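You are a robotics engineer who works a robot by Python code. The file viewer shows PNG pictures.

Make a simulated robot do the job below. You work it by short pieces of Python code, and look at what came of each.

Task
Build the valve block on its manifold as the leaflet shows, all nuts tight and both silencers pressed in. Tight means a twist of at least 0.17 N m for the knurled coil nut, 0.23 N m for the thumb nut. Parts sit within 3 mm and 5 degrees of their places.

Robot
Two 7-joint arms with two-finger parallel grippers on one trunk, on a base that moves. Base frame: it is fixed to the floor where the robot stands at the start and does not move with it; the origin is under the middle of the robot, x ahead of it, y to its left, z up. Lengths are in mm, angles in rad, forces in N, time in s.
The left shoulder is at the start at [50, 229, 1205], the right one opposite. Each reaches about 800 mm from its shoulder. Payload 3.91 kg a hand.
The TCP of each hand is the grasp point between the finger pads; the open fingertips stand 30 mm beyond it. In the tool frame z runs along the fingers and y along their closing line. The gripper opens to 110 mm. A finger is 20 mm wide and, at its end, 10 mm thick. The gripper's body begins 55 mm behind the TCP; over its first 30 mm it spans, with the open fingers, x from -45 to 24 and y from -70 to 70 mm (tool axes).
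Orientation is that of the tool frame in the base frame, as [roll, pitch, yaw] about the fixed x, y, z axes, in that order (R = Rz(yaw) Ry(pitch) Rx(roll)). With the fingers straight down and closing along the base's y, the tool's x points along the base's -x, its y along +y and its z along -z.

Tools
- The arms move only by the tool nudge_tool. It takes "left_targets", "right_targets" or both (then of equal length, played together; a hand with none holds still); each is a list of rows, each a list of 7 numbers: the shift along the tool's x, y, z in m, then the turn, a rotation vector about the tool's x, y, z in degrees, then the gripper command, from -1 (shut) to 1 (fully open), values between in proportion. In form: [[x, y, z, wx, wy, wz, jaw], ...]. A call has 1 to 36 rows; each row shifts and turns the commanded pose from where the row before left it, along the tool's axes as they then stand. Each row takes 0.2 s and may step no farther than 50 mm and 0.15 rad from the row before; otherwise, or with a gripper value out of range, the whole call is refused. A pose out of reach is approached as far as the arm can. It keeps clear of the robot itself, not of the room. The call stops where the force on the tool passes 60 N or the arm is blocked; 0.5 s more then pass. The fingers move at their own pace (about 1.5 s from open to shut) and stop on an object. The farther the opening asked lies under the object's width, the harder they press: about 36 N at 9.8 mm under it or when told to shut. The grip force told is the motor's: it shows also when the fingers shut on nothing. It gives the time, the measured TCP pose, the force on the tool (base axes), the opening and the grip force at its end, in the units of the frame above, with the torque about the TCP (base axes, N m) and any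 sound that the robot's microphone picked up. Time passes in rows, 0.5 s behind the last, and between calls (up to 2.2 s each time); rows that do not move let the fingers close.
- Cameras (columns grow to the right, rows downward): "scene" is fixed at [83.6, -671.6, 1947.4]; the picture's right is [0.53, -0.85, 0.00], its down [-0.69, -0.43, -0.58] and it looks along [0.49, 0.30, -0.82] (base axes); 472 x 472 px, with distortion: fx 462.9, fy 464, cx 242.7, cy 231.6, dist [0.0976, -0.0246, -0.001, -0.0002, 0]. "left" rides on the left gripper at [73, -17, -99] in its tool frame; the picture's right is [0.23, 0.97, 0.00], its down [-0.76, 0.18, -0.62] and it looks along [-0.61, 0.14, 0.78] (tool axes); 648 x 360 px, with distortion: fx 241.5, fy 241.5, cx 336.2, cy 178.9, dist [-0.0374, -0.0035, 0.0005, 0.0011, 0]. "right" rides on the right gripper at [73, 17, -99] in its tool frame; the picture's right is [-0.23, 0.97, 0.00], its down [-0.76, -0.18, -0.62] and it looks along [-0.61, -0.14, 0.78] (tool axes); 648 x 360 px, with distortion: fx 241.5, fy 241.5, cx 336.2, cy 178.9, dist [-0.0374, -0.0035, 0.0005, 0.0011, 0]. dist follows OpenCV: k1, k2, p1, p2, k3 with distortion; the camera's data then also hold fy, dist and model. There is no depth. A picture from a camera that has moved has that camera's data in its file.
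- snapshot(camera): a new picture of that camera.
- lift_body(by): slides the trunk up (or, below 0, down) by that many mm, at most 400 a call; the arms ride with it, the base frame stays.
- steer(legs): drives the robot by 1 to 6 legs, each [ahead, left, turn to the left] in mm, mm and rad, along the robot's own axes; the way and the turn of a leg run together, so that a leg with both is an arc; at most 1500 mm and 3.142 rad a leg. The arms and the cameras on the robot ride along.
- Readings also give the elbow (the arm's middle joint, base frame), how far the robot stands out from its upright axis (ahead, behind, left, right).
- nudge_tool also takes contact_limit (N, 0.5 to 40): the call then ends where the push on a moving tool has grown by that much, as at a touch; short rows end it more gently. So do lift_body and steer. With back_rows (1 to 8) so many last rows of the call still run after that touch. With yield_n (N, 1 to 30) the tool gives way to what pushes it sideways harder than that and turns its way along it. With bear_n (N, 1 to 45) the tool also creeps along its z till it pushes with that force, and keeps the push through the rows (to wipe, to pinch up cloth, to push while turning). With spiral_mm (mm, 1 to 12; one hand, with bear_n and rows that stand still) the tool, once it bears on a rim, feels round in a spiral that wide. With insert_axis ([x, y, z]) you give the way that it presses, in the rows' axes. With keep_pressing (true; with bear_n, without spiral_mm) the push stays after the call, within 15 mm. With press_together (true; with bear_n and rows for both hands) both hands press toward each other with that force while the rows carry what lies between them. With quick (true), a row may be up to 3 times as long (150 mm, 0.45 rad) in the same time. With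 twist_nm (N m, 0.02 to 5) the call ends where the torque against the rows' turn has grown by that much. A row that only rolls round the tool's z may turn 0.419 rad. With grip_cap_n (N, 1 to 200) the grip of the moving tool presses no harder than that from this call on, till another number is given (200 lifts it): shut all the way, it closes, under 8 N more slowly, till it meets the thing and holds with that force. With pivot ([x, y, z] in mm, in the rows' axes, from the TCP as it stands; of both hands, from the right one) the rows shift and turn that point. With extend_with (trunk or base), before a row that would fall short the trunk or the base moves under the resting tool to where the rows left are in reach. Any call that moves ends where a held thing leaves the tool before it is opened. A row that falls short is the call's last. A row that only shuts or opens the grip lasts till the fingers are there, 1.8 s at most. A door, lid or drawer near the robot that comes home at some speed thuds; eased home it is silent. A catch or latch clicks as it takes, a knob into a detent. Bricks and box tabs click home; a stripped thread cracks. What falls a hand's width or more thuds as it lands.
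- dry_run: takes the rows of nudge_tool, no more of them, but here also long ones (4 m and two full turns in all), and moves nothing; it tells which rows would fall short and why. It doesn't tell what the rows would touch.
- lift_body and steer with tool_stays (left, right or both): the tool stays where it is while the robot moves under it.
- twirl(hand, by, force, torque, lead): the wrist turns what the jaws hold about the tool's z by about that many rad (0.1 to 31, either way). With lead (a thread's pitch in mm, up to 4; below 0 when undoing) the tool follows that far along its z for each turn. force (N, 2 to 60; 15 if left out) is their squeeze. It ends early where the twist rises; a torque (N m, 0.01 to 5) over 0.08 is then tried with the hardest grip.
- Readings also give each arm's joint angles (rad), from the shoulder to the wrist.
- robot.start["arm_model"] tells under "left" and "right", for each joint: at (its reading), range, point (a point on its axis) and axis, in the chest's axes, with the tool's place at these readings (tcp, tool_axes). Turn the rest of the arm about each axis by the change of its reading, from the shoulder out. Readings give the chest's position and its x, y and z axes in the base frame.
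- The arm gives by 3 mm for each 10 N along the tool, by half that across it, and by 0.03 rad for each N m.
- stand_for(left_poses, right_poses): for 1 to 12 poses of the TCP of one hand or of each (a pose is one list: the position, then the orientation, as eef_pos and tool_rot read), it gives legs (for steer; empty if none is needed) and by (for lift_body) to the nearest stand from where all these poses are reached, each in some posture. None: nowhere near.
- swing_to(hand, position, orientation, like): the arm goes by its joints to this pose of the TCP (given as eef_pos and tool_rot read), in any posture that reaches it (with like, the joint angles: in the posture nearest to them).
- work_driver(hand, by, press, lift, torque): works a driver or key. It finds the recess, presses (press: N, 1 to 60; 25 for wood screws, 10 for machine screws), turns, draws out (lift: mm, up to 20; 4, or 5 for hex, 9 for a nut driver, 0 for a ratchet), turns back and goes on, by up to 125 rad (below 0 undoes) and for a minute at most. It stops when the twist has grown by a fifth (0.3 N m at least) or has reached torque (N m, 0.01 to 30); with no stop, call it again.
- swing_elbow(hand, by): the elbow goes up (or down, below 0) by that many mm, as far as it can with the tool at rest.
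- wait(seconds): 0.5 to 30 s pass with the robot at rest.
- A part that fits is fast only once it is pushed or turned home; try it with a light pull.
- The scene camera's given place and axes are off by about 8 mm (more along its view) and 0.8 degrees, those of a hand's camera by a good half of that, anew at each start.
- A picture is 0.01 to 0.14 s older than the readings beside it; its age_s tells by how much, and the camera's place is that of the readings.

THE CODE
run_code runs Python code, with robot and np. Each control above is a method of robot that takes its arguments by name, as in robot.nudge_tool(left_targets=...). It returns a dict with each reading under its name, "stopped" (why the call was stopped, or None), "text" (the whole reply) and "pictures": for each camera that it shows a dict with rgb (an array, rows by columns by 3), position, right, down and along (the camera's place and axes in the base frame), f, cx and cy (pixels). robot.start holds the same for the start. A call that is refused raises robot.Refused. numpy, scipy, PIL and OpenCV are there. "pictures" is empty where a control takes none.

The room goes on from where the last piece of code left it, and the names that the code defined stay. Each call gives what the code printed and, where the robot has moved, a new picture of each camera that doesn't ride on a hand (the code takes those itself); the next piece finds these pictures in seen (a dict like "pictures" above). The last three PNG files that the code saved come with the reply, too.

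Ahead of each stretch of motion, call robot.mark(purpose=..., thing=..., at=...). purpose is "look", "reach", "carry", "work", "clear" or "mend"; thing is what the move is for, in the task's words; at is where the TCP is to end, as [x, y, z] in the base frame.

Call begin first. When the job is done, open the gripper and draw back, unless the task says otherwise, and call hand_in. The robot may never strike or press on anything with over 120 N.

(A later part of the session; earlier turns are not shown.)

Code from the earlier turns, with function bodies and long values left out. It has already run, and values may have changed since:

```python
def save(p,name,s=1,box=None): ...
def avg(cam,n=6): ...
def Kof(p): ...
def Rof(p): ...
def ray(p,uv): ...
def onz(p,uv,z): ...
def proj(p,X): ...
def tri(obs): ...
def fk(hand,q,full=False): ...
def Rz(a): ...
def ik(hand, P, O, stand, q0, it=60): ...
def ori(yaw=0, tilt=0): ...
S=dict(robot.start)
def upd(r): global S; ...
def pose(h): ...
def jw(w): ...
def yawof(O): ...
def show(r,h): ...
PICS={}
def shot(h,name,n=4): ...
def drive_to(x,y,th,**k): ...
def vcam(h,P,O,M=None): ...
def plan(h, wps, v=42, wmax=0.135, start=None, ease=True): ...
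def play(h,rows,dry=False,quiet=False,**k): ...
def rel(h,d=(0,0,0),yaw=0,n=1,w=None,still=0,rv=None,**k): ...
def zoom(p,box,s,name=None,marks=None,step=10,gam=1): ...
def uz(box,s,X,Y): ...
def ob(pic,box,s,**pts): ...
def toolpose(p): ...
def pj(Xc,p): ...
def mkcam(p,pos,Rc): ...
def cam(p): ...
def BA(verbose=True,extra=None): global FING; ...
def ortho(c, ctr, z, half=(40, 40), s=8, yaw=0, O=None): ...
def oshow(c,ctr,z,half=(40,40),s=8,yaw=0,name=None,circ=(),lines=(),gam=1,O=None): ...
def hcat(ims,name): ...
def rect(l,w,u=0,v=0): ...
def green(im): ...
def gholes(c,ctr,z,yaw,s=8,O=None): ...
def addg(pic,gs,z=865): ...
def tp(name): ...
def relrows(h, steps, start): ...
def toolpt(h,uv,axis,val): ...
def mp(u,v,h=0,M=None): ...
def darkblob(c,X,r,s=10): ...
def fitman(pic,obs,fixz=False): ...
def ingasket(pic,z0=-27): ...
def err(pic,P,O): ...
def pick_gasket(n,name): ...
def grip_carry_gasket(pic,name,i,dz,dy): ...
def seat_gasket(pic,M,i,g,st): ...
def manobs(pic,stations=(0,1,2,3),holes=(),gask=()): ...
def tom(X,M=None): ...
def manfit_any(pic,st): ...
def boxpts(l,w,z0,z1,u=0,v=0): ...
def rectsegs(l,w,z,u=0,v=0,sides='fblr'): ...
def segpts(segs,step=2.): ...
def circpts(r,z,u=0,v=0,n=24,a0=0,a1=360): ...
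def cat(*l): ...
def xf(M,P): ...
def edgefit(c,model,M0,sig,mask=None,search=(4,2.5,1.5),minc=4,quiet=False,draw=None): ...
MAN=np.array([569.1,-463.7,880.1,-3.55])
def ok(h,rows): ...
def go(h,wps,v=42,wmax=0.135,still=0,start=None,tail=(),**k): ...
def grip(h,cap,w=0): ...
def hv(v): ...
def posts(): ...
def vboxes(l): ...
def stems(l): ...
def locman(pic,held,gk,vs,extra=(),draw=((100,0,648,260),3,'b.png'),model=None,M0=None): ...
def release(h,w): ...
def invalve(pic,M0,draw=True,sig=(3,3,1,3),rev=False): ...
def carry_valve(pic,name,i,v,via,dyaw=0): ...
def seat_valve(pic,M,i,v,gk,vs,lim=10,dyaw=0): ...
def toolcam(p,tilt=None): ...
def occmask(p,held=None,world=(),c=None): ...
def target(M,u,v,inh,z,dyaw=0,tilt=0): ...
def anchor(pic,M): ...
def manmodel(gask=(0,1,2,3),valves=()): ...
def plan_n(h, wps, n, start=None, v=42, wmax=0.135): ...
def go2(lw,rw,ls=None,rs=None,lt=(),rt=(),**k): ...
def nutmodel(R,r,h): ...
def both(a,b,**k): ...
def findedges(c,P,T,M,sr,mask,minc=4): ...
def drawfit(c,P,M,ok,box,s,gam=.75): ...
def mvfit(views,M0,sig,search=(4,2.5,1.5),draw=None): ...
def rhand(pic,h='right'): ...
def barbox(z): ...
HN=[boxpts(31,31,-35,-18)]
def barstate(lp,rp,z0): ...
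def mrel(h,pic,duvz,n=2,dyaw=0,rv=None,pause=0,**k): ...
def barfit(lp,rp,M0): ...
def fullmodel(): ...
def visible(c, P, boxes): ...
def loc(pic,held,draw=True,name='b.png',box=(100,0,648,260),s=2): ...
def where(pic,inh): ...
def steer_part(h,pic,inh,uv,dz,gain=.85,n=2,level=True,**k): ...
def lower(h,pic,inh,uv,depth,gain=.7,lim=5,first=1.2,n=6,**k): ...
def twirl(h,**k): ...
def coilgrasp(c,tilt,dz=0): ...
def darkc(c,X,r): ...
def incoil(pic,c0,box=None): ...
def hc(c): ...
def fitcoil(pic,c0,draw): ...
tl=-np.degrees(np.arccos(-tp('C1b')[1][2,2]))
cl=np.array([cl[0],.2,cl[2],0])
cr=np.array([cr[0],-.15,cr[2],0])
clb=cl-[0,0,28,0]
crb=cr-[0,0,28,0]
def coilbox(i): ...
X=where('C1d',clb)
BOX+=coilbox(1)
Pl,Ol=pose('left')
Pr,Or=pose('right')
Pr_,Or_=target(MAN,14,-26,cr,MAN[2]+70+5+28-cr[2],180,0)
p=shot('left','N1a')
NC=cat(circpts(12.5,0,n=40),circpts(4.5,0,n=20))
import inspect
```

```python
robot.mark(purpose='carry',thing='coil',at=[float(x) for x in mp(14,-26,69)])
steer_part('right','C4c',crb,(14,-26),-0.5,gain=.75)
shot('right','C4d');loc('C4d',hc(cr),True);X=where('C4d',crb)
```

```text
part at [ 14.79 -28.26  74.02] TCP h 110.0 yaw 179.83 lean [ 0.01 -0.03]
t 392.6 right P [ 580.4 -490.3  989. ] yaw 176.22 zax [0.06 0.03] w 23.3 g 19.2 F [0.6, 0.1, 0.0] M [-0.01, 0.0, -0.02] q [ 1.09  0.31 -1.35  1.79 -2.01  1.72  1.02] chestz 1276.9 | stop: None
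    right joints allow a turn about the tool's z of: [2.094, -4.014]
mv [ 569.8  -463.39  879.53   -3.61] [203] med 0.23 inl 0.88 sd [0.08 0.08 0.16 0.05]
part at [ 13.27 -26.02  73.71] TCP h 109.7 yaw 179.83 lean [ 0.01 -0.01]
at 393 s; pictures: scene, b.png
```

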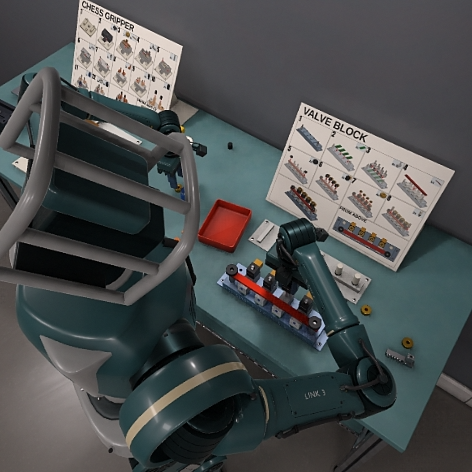

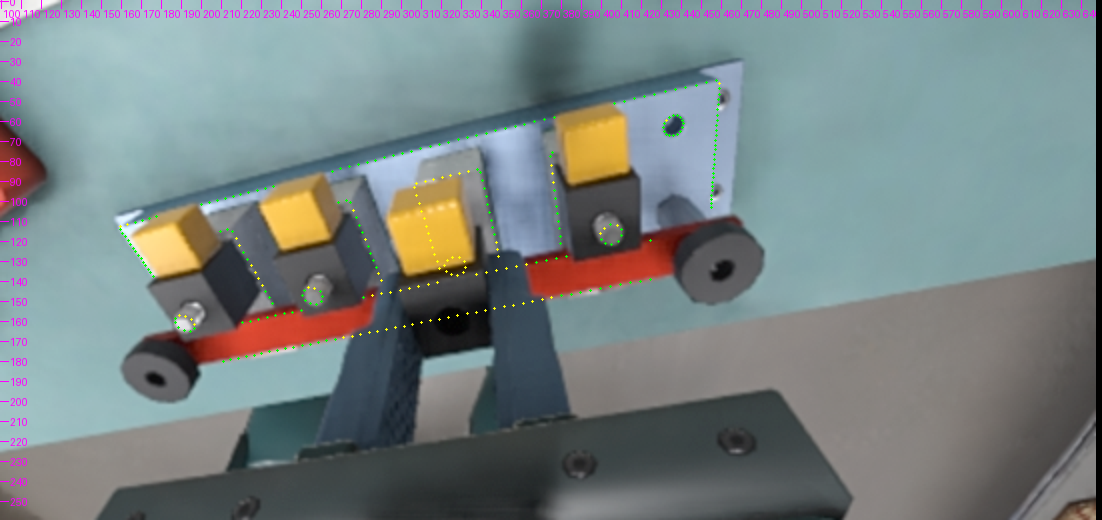

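```python
r=lower('right','C4d',crb,(14,-26),X[2]-32+2,gain=.5,lim=6,n=9)
shot('right','C4e');loc('C4e',hc(cr),True);X=where('C4e',crb)
```

```text
part at [ 13.27 -26.02  73.71] TCP h 109.7 yaw 179.83 lean [ 0.01 -0.01]
t 395.4 right P [ 580.1 -489.4  948.2] yaw 176.22 zax [0.06 0.03] w 23.3 g 19.0 F [0.1, -0.2, 0.0] M [-0.02, 0.04, -0.03] q [ 1.03  0.31 -1.4   1.74 -2.07  1.64  0.99] chestz 1276.9 | stop: stopped in row 10 (right hand): the force on the tool changed by as much as was asked; the commanded pose now lies on the row's line, as far along as the tool got
    right joints allow a turn about the tool's z of: [2.269, -4.014] / stopped in row 10 (right hand): the force on the tool changed by as much as was asked; the commanded pose now lies on the row's line, as far along as the tool got
mv [ 569.71 -463.12  878.83   -3.6 ] [179] med 0.20 inl 0.90 sd [0.08 0.08 0.15 0.04]
part at [ 13.6  -25.87  33.22] TCP h 69.2 yaw 179.81 lean [ 0.05 -0.05]
at 395 s; pictures: scene, b.png
```

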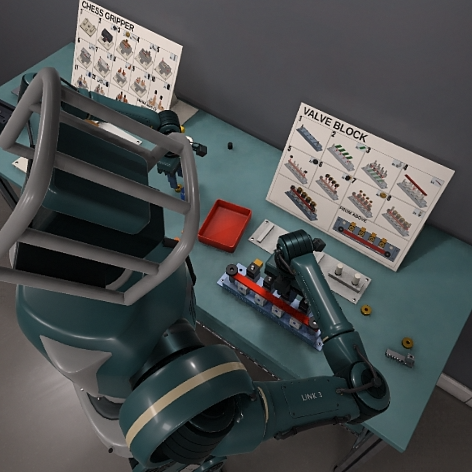

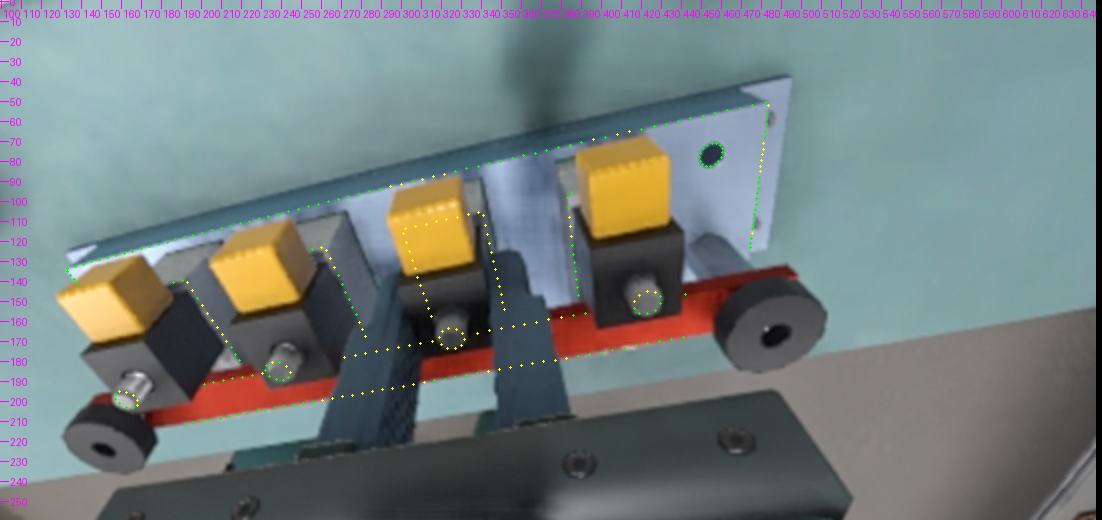

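```python
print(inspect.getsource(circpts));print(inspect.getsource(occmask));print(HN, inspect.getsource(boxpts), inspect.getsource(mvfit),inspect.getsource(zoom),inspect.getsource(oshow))
c=cam('N1a');q=proj(c,np.array([[751.6,-25,858]]))[0];print(q)
bx=(int(q[0]-45),int(q[1]-40),int(q[0]+45),int(q[1]+40))
for Rr in (11.5,12,12.5):
    NC=cat(circpts(0,0,Rr,0,40) if False else None) if False else None
zoom(c,bx,10,gam=.75).save('a.png')
```

```text
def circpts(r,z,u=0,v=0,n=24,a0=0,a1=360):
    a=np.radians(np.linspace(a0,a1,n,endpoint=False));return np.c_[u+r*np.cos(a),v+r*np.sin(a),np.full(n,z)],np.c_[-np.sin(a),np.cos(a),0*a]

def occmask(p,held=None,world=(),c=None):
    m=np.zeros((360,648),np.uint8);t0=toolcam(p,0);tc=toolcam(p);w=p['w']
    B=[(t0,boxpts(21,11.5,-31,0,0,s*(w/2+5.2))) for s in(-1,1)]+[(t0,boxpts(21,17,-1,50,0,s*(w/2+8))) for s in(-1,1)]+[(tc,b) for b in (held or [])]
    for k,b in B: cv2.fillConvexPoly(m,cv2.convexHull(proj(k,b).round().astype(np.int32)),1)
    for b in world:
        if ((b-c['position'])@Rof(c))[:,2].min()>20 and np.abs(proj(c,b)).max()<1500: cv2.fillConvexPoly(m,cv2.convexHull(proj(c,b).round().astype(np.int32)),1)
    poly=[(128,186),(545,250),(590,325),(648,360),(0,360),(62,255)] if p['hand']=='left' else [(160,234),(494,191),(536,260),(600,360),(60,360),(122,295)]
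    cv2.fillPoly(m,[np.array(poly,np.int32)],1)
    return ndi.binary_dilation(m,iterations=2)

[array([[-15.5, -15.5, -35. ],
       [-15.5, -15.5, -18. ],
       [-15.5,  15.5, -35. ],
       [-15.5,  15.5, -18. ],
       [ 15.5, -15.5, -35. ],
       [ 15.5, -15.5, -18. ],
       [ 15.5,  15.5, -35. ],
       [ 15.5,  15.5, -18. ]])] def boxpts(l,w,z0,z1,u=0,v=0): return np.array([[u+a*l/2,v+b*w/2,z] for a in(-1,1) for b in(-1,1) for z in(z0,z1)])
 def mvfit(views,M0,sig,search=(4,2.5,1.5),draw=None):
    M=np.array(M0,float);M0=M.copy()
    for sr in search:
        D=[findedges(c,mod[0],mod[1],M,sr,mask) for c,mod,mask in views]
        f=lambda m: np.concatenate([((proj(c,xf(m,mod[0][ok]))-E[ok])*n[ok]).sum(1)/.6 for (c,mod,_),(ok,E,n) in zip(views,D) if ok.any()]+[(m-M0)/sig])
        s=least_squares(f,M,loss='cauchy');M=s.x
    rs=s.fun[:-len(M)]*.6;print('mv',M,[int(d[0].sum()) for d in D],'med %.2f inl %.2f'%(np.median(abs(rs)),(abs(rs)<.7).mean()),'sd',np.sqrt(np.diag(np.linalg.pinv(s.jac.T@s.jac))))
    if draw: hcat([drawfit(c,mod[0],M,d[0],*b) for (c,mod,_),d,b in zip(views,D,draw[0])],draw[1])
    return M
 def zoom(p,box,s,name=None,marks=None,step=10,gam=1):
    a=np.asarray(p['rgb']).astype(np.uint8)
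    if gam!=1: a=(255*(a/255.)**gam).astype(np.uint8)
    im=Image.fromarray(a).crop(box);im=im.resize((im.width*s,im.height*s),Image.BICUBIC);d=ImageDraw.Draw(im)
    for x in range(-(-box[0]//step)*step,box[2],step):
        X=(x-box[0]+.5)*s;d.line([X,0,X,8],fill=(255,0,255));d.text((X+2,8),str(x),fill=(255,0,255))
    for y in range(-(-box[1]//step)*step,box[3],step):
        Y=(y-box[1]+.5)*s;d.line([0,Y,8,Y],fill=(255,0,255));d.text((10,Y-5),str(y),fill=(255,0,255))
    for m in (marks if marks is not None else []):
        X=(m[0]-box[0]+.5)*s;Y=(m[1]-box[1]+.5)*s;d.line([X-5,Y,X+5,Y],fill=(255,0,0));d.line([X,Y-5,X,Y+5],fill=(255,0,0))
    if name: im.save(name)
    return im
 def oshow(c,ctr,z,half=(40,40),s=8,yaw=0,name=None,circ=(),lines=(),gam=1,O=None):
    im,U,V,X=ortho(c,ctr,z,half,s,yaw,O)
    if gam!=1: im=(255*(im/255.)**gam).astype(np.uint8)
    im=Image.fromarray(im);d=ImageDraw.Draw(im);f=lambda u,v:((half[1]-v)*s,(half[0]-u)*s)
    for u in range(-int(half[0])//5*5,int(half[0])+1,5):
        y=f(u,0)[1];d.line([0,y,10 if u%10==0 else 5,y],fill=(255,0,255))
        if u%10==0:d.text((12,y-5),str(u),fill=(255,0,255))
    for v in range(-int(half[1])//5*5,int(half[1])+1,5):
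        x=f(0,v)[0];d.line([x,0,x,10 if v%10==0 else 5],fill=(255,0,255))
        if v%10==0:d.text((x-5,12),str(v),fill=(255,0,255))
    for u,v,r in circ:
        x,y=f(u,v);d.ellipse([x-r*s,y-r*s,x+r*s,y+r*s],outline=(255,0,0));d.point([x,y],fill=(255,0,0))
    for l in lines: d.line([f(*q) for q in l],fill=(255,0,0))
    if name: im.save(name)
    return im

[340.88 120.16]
at 395 s; pictures: a.png
```

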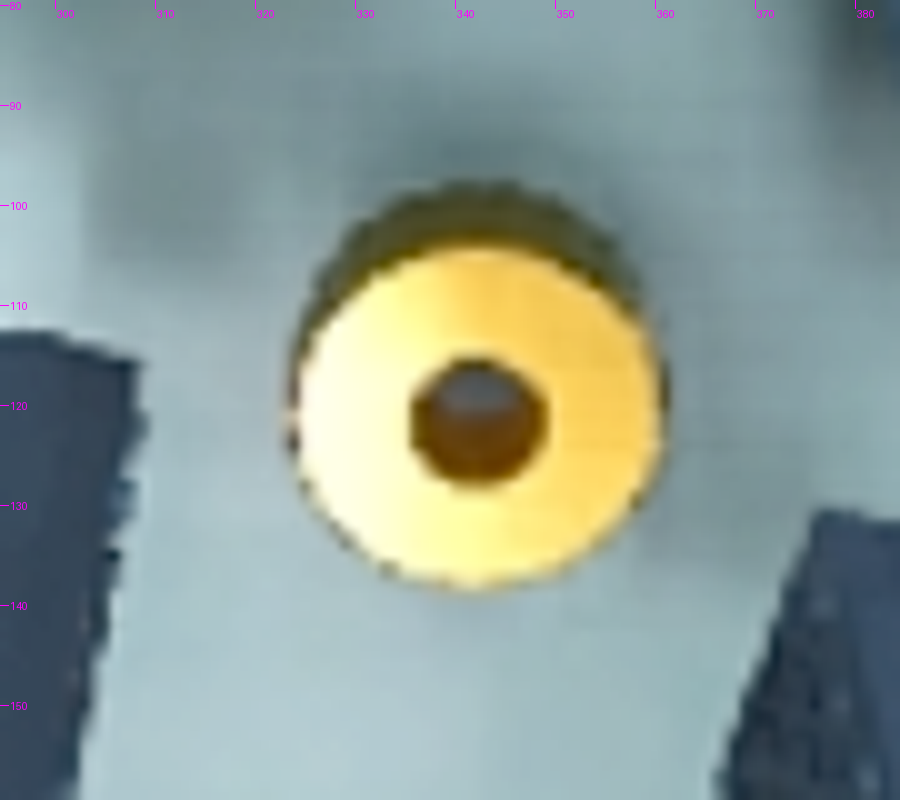

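```python
c=cam('N1a');d=c['position'][:2]-np.array([751.6,-25]);a=np.degrees(np.arctan2(d[1],d[0]))
for Rr in (11.5,11.75,12):
    top=cat(circpts(Rr,0,n=40),circpts(Rr*4.4/12,0,n=20))
    M=edgefit(c,top,[751.6,-25,858,0],[4,4,8,.01],occmask(PICS['N1a']))
    for H in (8,10,12):
        bot=circpts(Rr+.4,-H,n=20,a0=a-55,a1=a+55)
        E=findedges(c,bot[0],bot[1],M,3,None);ok_,EE,nn=E
        print('  H',H,ok_.sum(),np.median(((proj(c,xf(M,bot[0][ok_]))-EE[ok_])*nn[ok_]).sum(1)))
```

```text
fit [751.78 -27.6  865.73  -0.  ] n 60 med px 0.16 inl 1.00 sd [0.18 0.36 0.84 0.01]
  H 8 17 -1.1123817190527876
  H 10 20 -0.18529829941690182
  H 12 20 0.7624053328763651
fit [751.18 -26.27 862.66   0.  ] n 60 med px 0.14 inl 1.00 sd [0.18 0.37 0.85 0.01]
  H 8 16 -1.2474963227286922
  H 10 20 -0.2628322892123828
  H 12 20 0.6285655200481393
fit [750.57 -24.93 859.56   0.  ] n 60 med px 0.16 inl 1.00 sd [0.18 0.38 0.87 0.01]
  H 8 15 -1.304033424705274
  H 10 19 -0.40000128746031843
  H 12 20 0.474087632028382
at 395 s; pictures: none, as the robot has not moved
```

```python
NC=cat(circpts(12,0,n=40),circpts(4.4,0,n=20))
robot.mark(purpose='clear',thing='coil',at=[580.,-489.4,1000.])
release('right',33);BOX+=coilbox(2)
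Pr,Or=pose('right')
robot.mark(purpose='reach',thing='coil nuts',at=[645.3,-599.4,915.])
rw=[(Pr+[0,0,48],Or,33),([610,-545,1003],ori(-135),37.5),([645.3,-599.4,975],ori(-88),37.5),([645.3,-599.4,914],ori(-88),37.5)]
lw=[([750.6,-25.1,883.],ori(100),37.5)]
go2(lw,rw)
shot('left','N1b');shot('right','N2a')
N1=edgefit(toolcam('N1b'),NC,[0,0,-23,0],[4,4,4,.01],occmask(PICS['N1b']),draw=((280,90,400,200),6,'a.png'))
N2=edgefit(cam('N2a'),NC,[645.3,-599.4,858.5,0],[4,4,4,.01],occmask(PICS['N2a']),search=(7,4,2.5,1.5),draw=((250,60,400,200),5,'b.png'))
```

```text
t 399.9 left P [751.3 -24.9 883.5] yaw 99.96 zax [ 0.04 -0.05] w 37.5 g 0.1 F [-0.1, 0.0, 0.0] M [-0.01, 0.01, 0.02] q [ 1.16  1.44 -1.78  1.69 -1.72  0.96 -0.64] chestz 1276.9 | stop: None
    left joints allow a turn about the tool's z of: [2.269, -3.665] / right joints allow a turn about the tool's z of: [4.538, -1.92]
t 399.9 right P [ 645.8 -599.2  915.2] yaw -87.87 zax [-0.15  0.11] w 37.2 g 0.1 F [-0.3, -0.1, -0.1] M [-0.03, 0.01, 0.02] q [ 1.17  0.37 -1.52  1.36 -1.92  1.4  -1.05] chestz 1276.9 | stop: None
    left joints allow a turn about the tool's z of: [2.269, -3.665] / right joints allow a turn about the tool's z of: [4.538, -1.92]
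fit [  0.09   0.11 -22.21  -0.  ] n 60 med px 0.15 inl 1.00 sd [0.35 0.11 0.61 0.01]
fit [ 645.44 -596.27  864.56   -0.  ] n 60 med px 0.29 inl 0.82 sd [0.2  0.6  1.2  0.01]
at 400 s; pictures: scene, a.png, b.png
```

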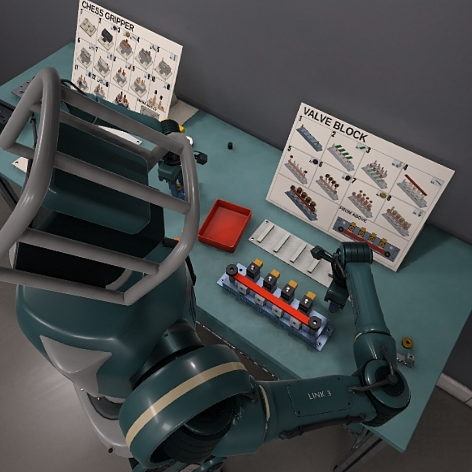

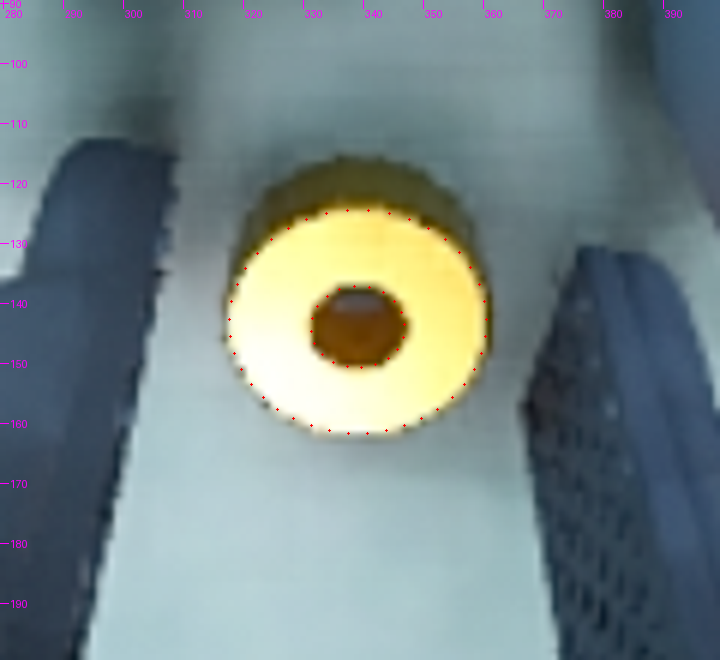

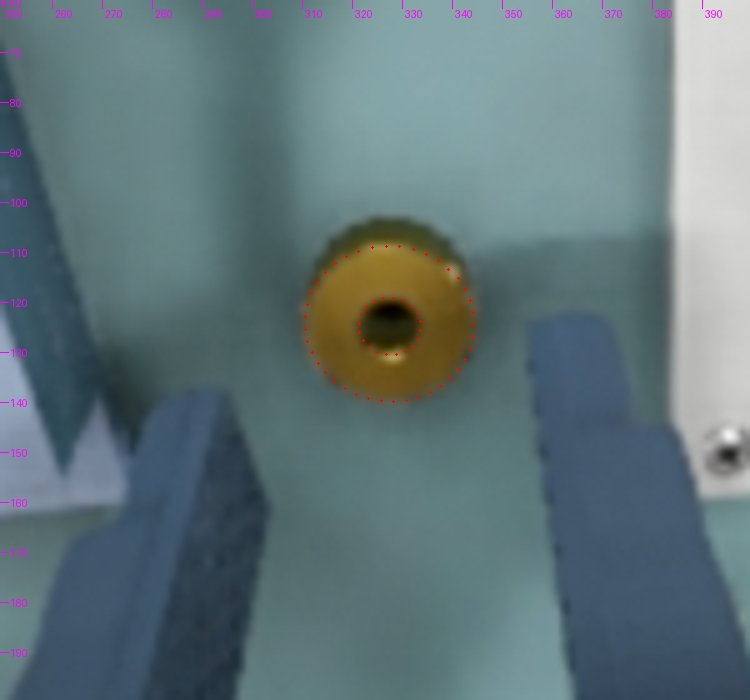

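```python
robot.mark(purpose='reach',thing='coil nut',at=[751.,-25.,883.])
grip('left',20)
shot('left','N1c')
n1=edgefit(toolcam('N1c'),NC,[0,0,-22.8,0],[4,4,1,.01],occmask(PICS['N1c']),draw=((280,90,400,200),6,'a.png'))
N2=edgefit(cam('N2a'),NC,[645.3,-599.4,859,0],[4,4,.1,.01],occmask(PICS['N2a']),search=(7,4,2.5,1.5),draw=((290,90,370,160),10,'b.png'))
```

```text
t 401.1 left P [751.3 -24.9 883.5] yaw 99.96 zax [ 0.04 -0.05] w 23.9 g 21.4 F [-0.3, -0.8, 0.8] M [-0.02, -0.02, -0.02] q [ 1.16  1.44 -1.78  1.69 -1.72  0.96 -0.64] chestz 1276.9 | stop: None
    left joints allow a turn about the tool's z of: [2.269, -3.665]
fit [  0.18   0.07 -22.33  -0.  ] n 41 med px 0.19 inl 1.00 sd [0.41 0.15 0.72 0.01]
fit [ 644.56 -598.84  859.02   -0.  ] n 57 med px 0.43 inl 0.70 sd [0.14 0.17 0.11 0.01]
at 401 s; pictures: scene, a.png, b.png
```

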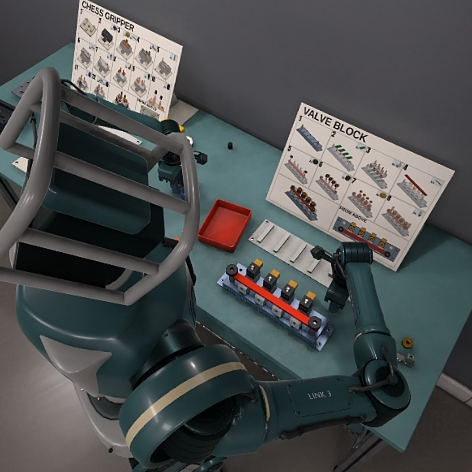

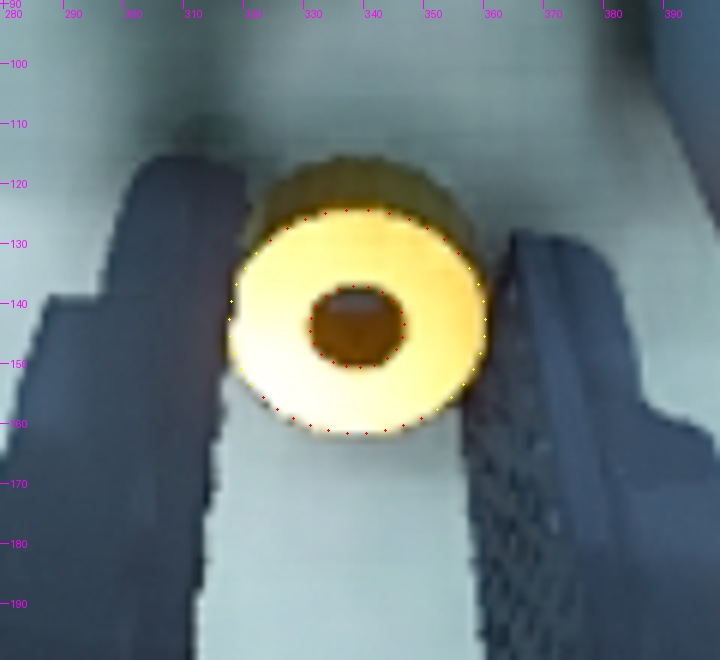

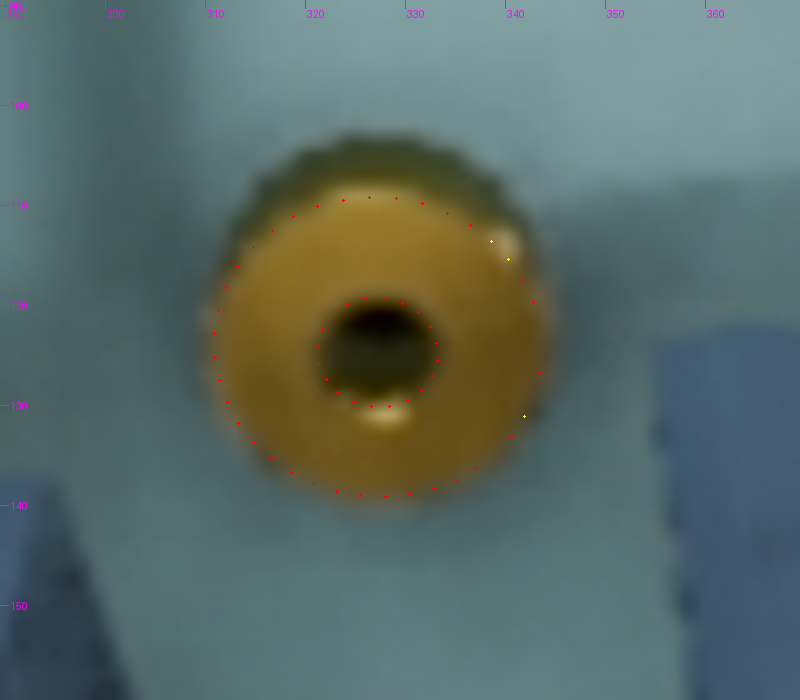

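```python
nlb=np.array([n1[0],n1[1],n1[2]-10.2,0]);HNC=[boxpts(26,26,-34,-21)]
Pl,Ol=pose('left')
Pt,Ot=target(MAN,14,78,nlb,MAN[2]+74.5-nlb[2],dyaw=180)
print(Pt)
robot.mark(purpose='carry',thing='coil nut',at=[float(x) for x in Pt])
lw=[(Pl+[0,0,62],Ol,None),([715,-110,1003],ori(118),None),(Pt+[10,25,16],ori(172),None),(Pt,Ot,None)]
rw=[([644.5,-598.9,882.6],ori(-88),37.5)]
go2(lw,rw)
shot('left','N1d');shot('right','N2b')
n1=edgefit(toolcam('N1d'),NC,[0,0,-22.5,0],[4,4,.5,.01],occmask(PICS['N1d']));nlb=np.array([n1[0],n1[1],n1[2]-10.2,0])
loc('N1d',HNC,True);X=where('N1d',nlb)
n2=edgefit(toolcam('N2b'),NC,[0,0,-23.5,0],[4,4,.5,.01],occmask(PICS['N2b']),draw=((270,100,390,200),6,'a.png'))
```

```text
[ 588.09 -386.66  987.13]
t 404.4 left P [ 587.9 -385.7  987.9] yaw 176.28 zax [-0.07 -0.26] w 23.9 g 21.0 F [0.1, 0.0, -0.3] M [-0.04, 0.04, -0.01] q [ 1.27  0.58 -1.6   2.05 -1.88  1.52  1.87] chestz 1278.7 | stop: None
    left joints allow a turn about the tool's z of: [4.887, -1.396] / right joints allow a turn about the tool's z of: [4.538, -1.92]
t 404.4 right P [ 644.2 -599.1  882.7] yaw -87.87 zax [-0.15  0.11] w 37.2 g 0.0 F [0.0, 0.2, 0.0] M [-0.02, -0.02, -0.01] q [ 1.12  0.35 -1.55  1.29 -1.95  1.33 -1.07] chestz 1278.7 | stop: None
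    left joints allow a turn about the tool's z of: [4.887, -1.396] / right joints allow a turn about the tool's z of: [4.538, -1.92]
fit [  0.18  -0.25 -22.22   0.  ] n 38 med px 0.27 inl 0.79 sd [0.4  0.18 0.65 0.01]
mv [ 569.54 -464.69  881.23   -3.57] [171] med 0.40 inl 0.83 sd [0.12 0.1  0.24 0.06]
part at [14.08 79.33 74.65] TCP h 107.1 yaw 179.87 lean [-0.08 -0.3 ]
fit [ -2.78   1.23 -17.98  -0.  ] n 56 med px 0.36 inl 0.75 sd [0.57 0.19 0.96 0.01]
at 404 s; pictures: scene, b.png, a.png
```

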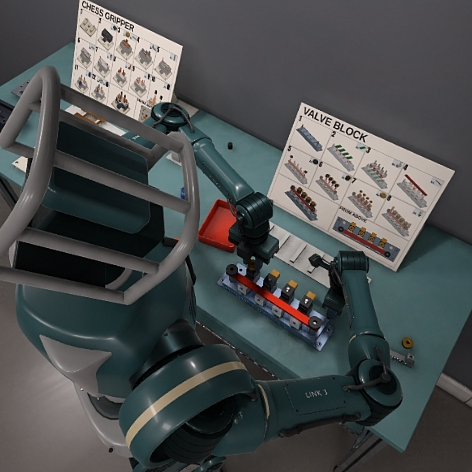

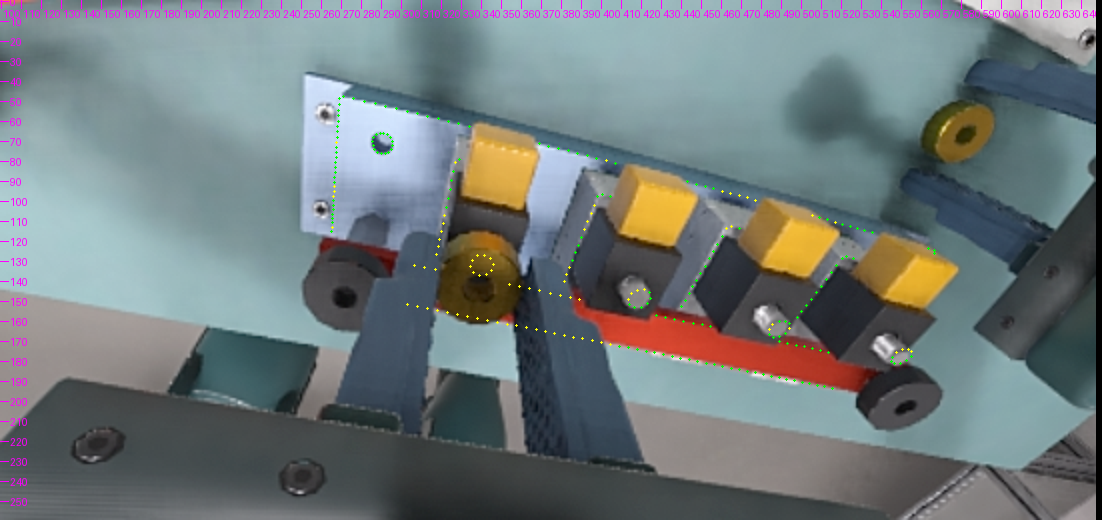

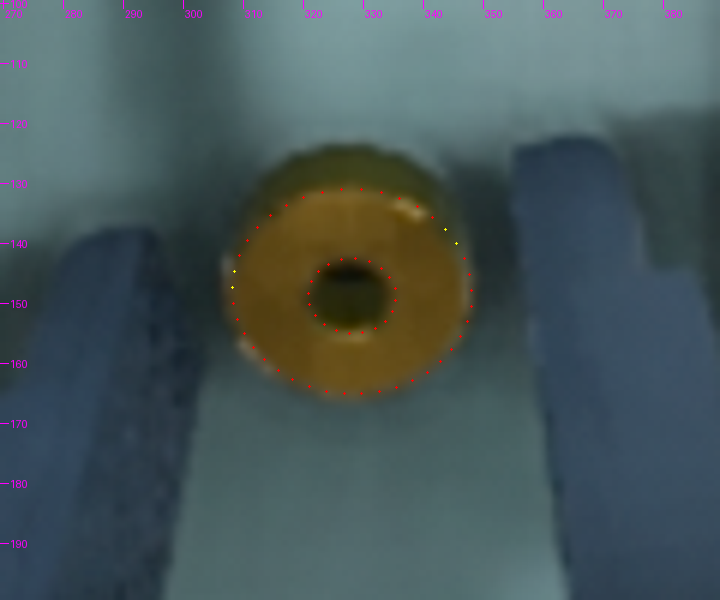

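```python
NC2=cat(circpts(12.3,-.2,n=40),circpts(4.2,-.2,n=20))
for z in (-22.5,-24): n2=edgefit(toolcam('N2b'),NC2,[0,0,z,0],[4,4,.01,.01],occmask(PICS['N2b']),draw=((270,100,390,200),6,'a.png'))
steer_part('left','N1d',nlb,(14,78),-1.0,gain=.7)
shot('left','N1e');loc('N1e',HNC,True);X=where('N1e',nlb)
```

```text
fit [  0.02   0.25 -22.5    0.  ] n 56 med px 0.27 inl 0.84 sd [0.11 0.11 0.01 0.01]
fit [  0.93  -0.01 -24.     0.  ] n 56 med px 0.34 inl 0.77 sd [0.13 0.12 0.01 0.01]
part at [14.08 79.33 74.65] TCP h 107.1 yaw 179.87 lean [-0.08 -0.3 ]
t 405.1 left P [ 589.1 -387.6  986.1] yaw 176.22 zax [0.35 0.01] w 23.9 g 21.5 F [0.0, -0.4, -0.5] M [0.0, -0.01, 0.0] q [ 1.27  0.56 -1.6   2.05 -1.89  1.52  1.88] chestz 1278.7 | stop: None
    left joints allow a turn about the tool's z of: [4.887, -1.396]
mv [ 570.28 -463.85  879.81   -3.51] [175] med 0.36 inl 0.78 sd [0.11 0.1  0.22 0.05]
part at [14.54 77.13 74.82] TCP h 107.2 yaw 179.78 lean [0.31 0.02]
at 405 s; pictures: scene, a.png, b.png
```

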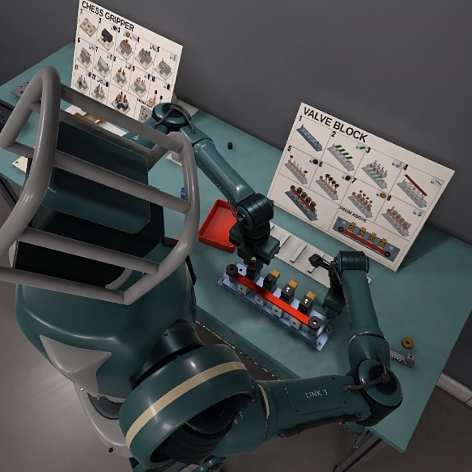

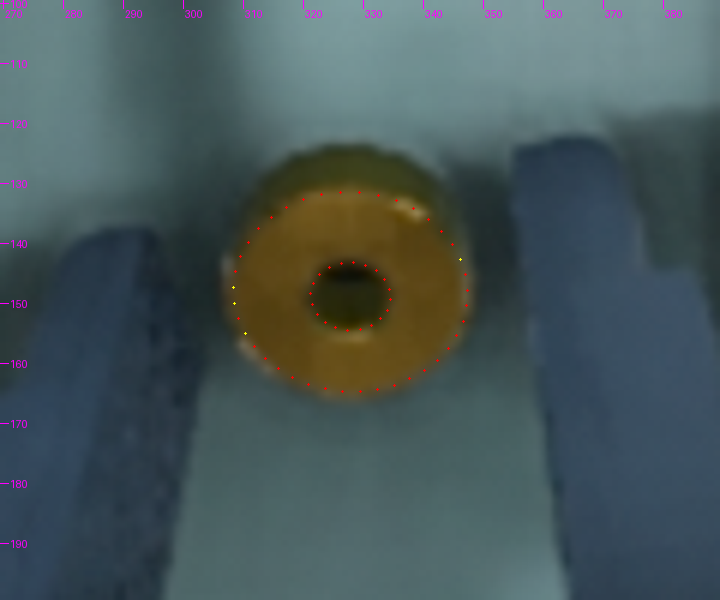

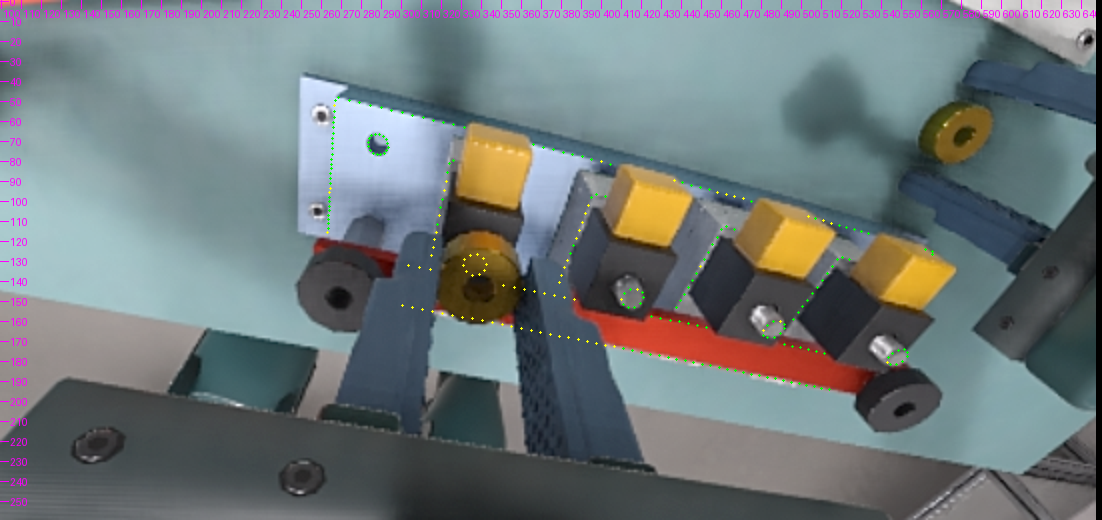

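```python
r=lower('left','N1e',nlb,(14,78),X[2]-70+7,gain=.55,lim=5,n=8)
shot('left','N1f');loc('N1f',HNC,True);X=where('N1f',nlb)
n1=edgefit(toolcam('N1f'),NC,[0,0,-22.5,0],[4,4,.5,.01],occmask(PICS['N1f']),draw=((280,90,400,200),6,'a.png'))
```

```text
part at [14.54 77.13 74.82] TCP h 107.2 yaw 179.78 lean [0.31 0.02]
t 406.4 left P [ 587.5 -388.1  985.5] yaw 176.22 zax [0.35 0.01] w 23.9 g 21.0 F [-0.8, 0.3, 0.6] M [0.03, -0.01, -0.02] q [ 1.27  0.56 -1.6   2.05 -1.89  1.52  1.88] chestz 1278.7 | stop: stopped in row 4 (left hand): the force on the tool changed by as much as was asked; the commanded pose now lies on the row's line, as far along as the tool got
    left joints allow a turn about the tool's z of: [4.887, -1.396] / stopped in row 4 (left hand): the force on the tool changed by as much as was asked; the commanded pose now lies on the row's line, as far along as the tool got
mv [ 570.06 -464.33  880.49   -3.55] [174] med 0.36 inl 0.80 sd [0.11 0.09 0.21 0.05]
part at [13.1 77.6 72.2] TCP h 104.6 yaw 179.73 lean [0.31 0.02]
fit [  0.22  -0.11 -22.32  -0.  ] n 35 med px 0.18 inl 0.94 sd [0.34 0.16 0.54 0.01]
at 406 s; pictures: scene, b.png, a.png
```

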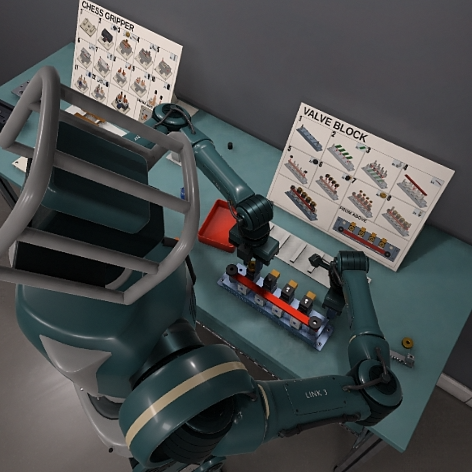

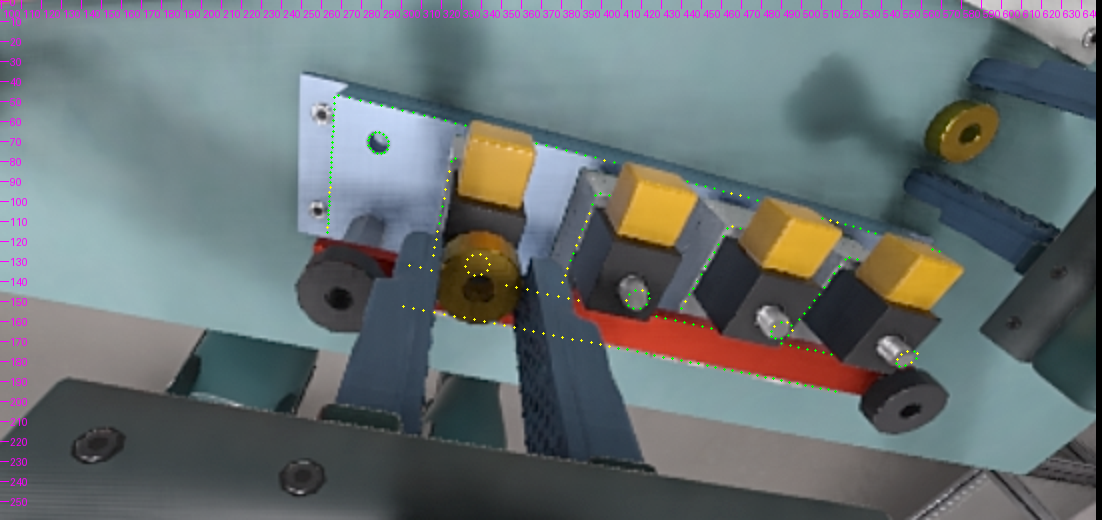

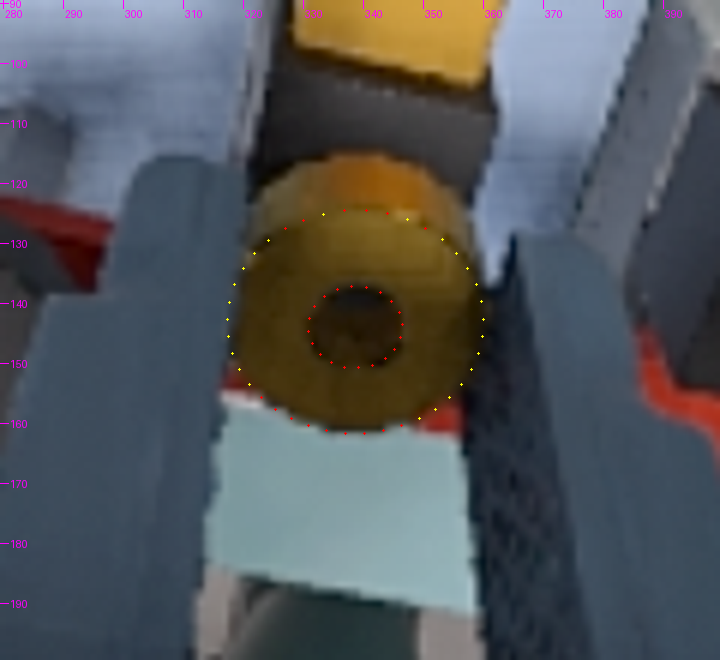

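```python
c=cam('N1f')
ims=[]
for v in (26,-26):
    q=proj(c,mp(14,v,66)[None])[0];bx=(int(q[0]-22),int(q[1]-22),int(q[0]+22),int(q[1]+22))
    mk=np.vstack([proj(c,np.array([mp(14,v,h)])) for h in (60,65,70)])
    ims.append(zoom(c,bx,12,marks=mk,gam=.8))
c2=cam('C4e')
for v in (26,78):
    q=proj(c2,mp(14,v,66)[None])[0];bx=(int(q[0]-22),int(q[1]-22),int(q[0]+22),int(q[1]+22))
    mk=np.vstack([proj(c2,np.array([mp(14,v,h)])) for h in (60,65,70)])
    ims.append(zoom(c2,bx,12,marks=mk,gam=.8))
hcat(ims[:2],'a.png');hcat(ims[2:],'b.png')
print(S['text'][:900])
```

```text
time: 406.4
left_eef_pos: [587.5, -388.1, 985.5]
left_tool_rot: [-3.141, -0.006, -0.066]
left_ft_force: [-0.8, 0.3, 0.6]
left_wrist_torque: [0.03, -0.01, -0.02]
left_width: 23.9
left_grip_force: 21.0
left_joint angles: [1.269, 0.564, -1.602, 2.049, -1.89, 1.52, 1.88]
left_elbow: [677.5, -103.4, 1197.7]
right_eef_pos: [644.2, -599.2, 882.6]
right_tool_rot: [-3.139, -0.002, 1.608]
right_ft_force: [0.8, -0.3, -0.8]
right_wrist_torque: [0.01, -0.03, -0.02]
right_width: 37.2
right_grip_force: 0.0
right_joint angles: [1.121, 0.349, -1.546, 1.292, -1.946, 1.333, -1.072]
right_elbow: [384.7, -730.4, 1150.9]
left joints allow a turn about the tool's z of: [4.887, -1.396]
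trunk travel left (down, up): [-498.0, 5.0]
robot x, y, heading: [236.3, -309.0, -0.444]
stands out: [555.0, 295.0, 435.0, 379.0]
chest position: [234.8, -308.2, 1278.7]
chest axes: [[0.9017, -0.4325, 0.0001], [0.4325, 0.9017, 0.
at 406 s; pictures: a.png, b.png
```

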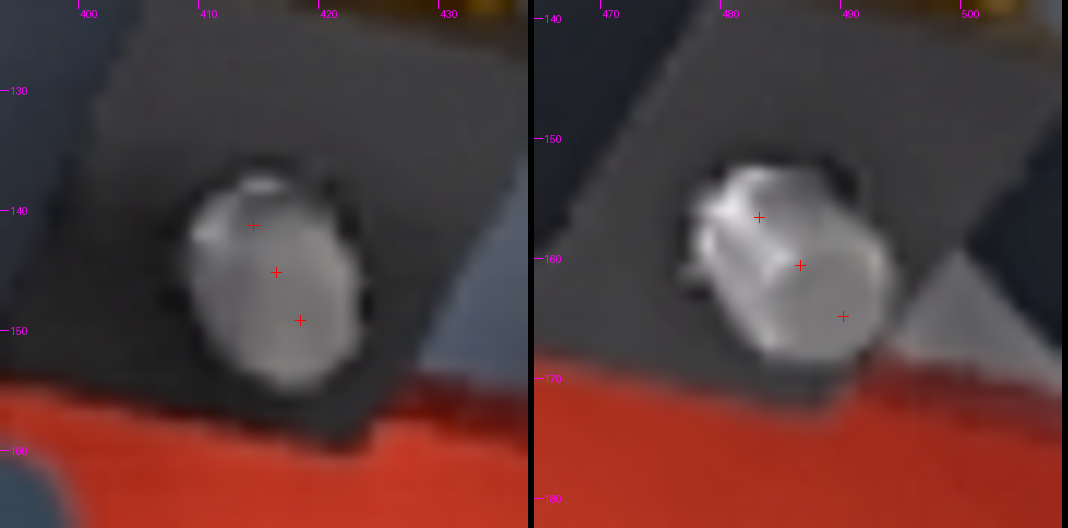

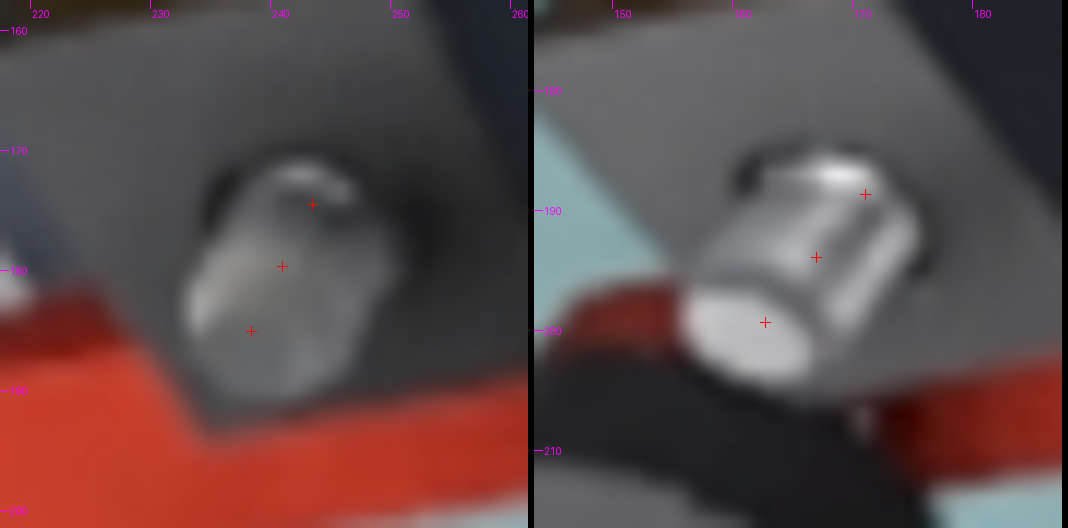

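```python
robot.mark(purpose='work',thing='coil nut',at=[588.,-387.5,981.])
r=play('left',[[0,0,0,0,0,0,-1]]*3,bear_n=8,spiral_mm=1.5)
shot('left','N1g');loc('N1g',HNC,True);X=where('N1g',nlb)
n1=edgefit(toolcam('N1g'),NC,[0,0,-22.5,0],[4,4,.5,.01],occmask(PICS['N1g']),draw=((280,90,400,200),6,'a.png'))
```

```text
t 423.3 left P [ 588.9 -386.6  980.8] yaw 175.82 zax [-0.13  0.56] w 23.9 g 21.3 F [1.4, 1.1, 7.7] M [0.02, 0.01, -0.06] q [ 1.24  0.56 -1.58  2.03 -1.9   1.53  1.85] chestz 1278.7 | stop: None
    left joints allow a turn about the tool's z of: [4.887, -1.396] / the left tool went since the first touch: [1.7, 0.4, -4.1]
mv [ 569.63 -464.12  880.46   -3.55] [176] med 0.39 inl 0.80 sd [0.11 0.1  0.19 0.06]
part at [14.37 78.62 68.06] TCP h 100.5 yaw 179.31 lean [-0.16  0.47]
fit [  0.67  -0.33 -22.29  -0.  ] n 38 med px 0.38 inl 0.76 sd [0.35 0.17 0.58 0.01]
at 423 s; pictures: scene, b.png, a.png
```

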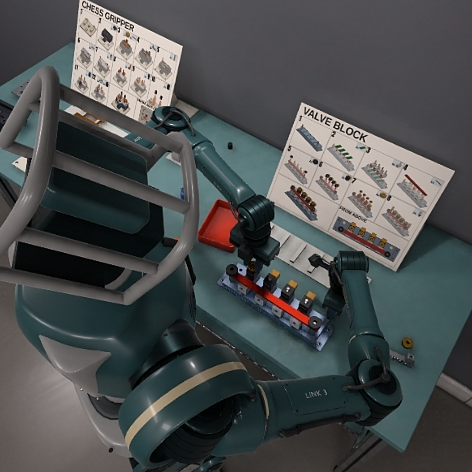

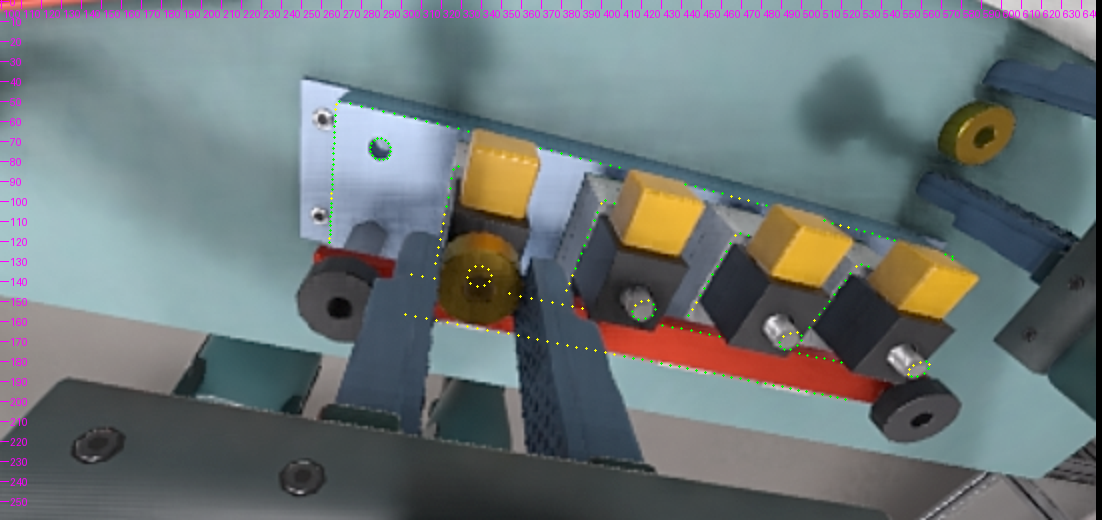

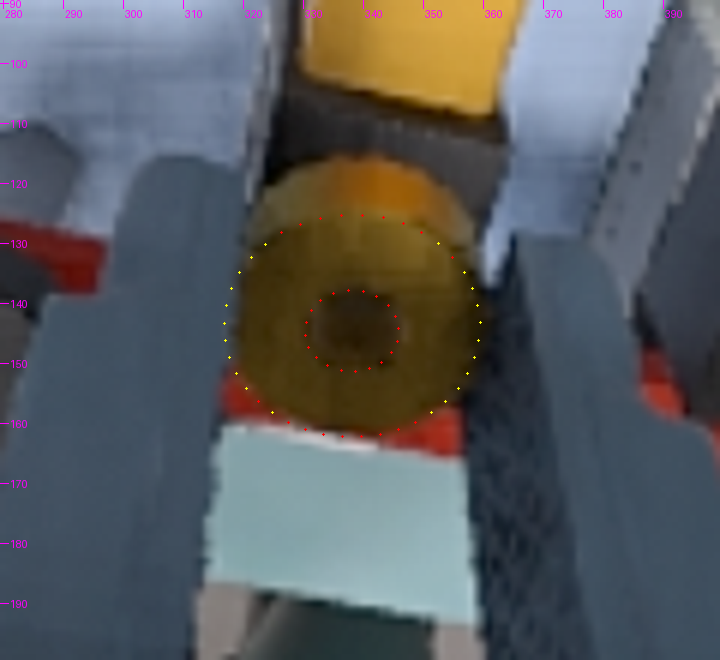

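```python
r=play('left',[[0,0,0,0,0,22.5,-1]]*8,bear_n=4,twist_nm=0.15)
if not r['stopped']:
    r=twirl('left',by=31,force=15,lead=1.25,torque=0.26)
    print(r['text'][-600:])
p=shot('left','N1h');zoom(p,(100,0,648,260),2,gam=.75).save('a.png')
```

```text
t 425.7 left P [ 588.5 -387.9  979.9] yaw -3.82 zax [-0.29  0.74] w 24.1 g 20.6 F [-3.4, 0.8, 2.8] M [-0.09, 0.06, 0.03] q [ 1.44  0.54 -1.8   2.03 -1.8   1.36 -1.24] chestz 1278.7 | stop: None
    left joints allow a turn about the tool's z of: [1.745, -4.538]
t 492.4 left P [ 588.2 -387.   975. ] yaw -84.78 zax [0.59 0.23] w 37.6 g 0.1 F [-0.9, -0.6, -0.3] M [0.01, 0.01, 0.0] q [ 1.36  0.55 -1.73  2.04 -1.86  1.42 -2.65] chestz 1278.7 | stop: None
    fingers rolled: 20.246 / strokes: 7
   keys ['left_mean force', 'right_mean force', 'fingers rolled', 'strokes']
2, -599.3, 882.7]
right_tool_rot: [-3.141, -0.002, 1.608]
right_ft_force: [0.1, -0.2, 0.5]
right_mean force: [-0.31, -0.09, -0.14]
right_wrist_torque: [-0.01, 0.03, 0.0]
right_width: 37.2
right_grip_force: 0.1
right_joint angles: [1.121, 0.349, -1.546, 1.292, -1.946, 1.333, -1.072]
right_elbow: [384.7, -730.4, 1150.9]
trunk travel left (down, up): [-498.0, 5.0]
robot x, y, heading: [236.3, -309.0, -0.444]
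stands out: [555.0, 295.0, 434.0, 379.0]
chest position: [234.8, -308.2, 1278.7]
chest axes: [[0.9017, -0.4325, 0.0], [0.4325, 0.9017, 0.0], [0.0, 0.0, 1.0]]
fingers rolled: 20.246
strokes: 7
at 492 s; pictures: scene, a.png
```

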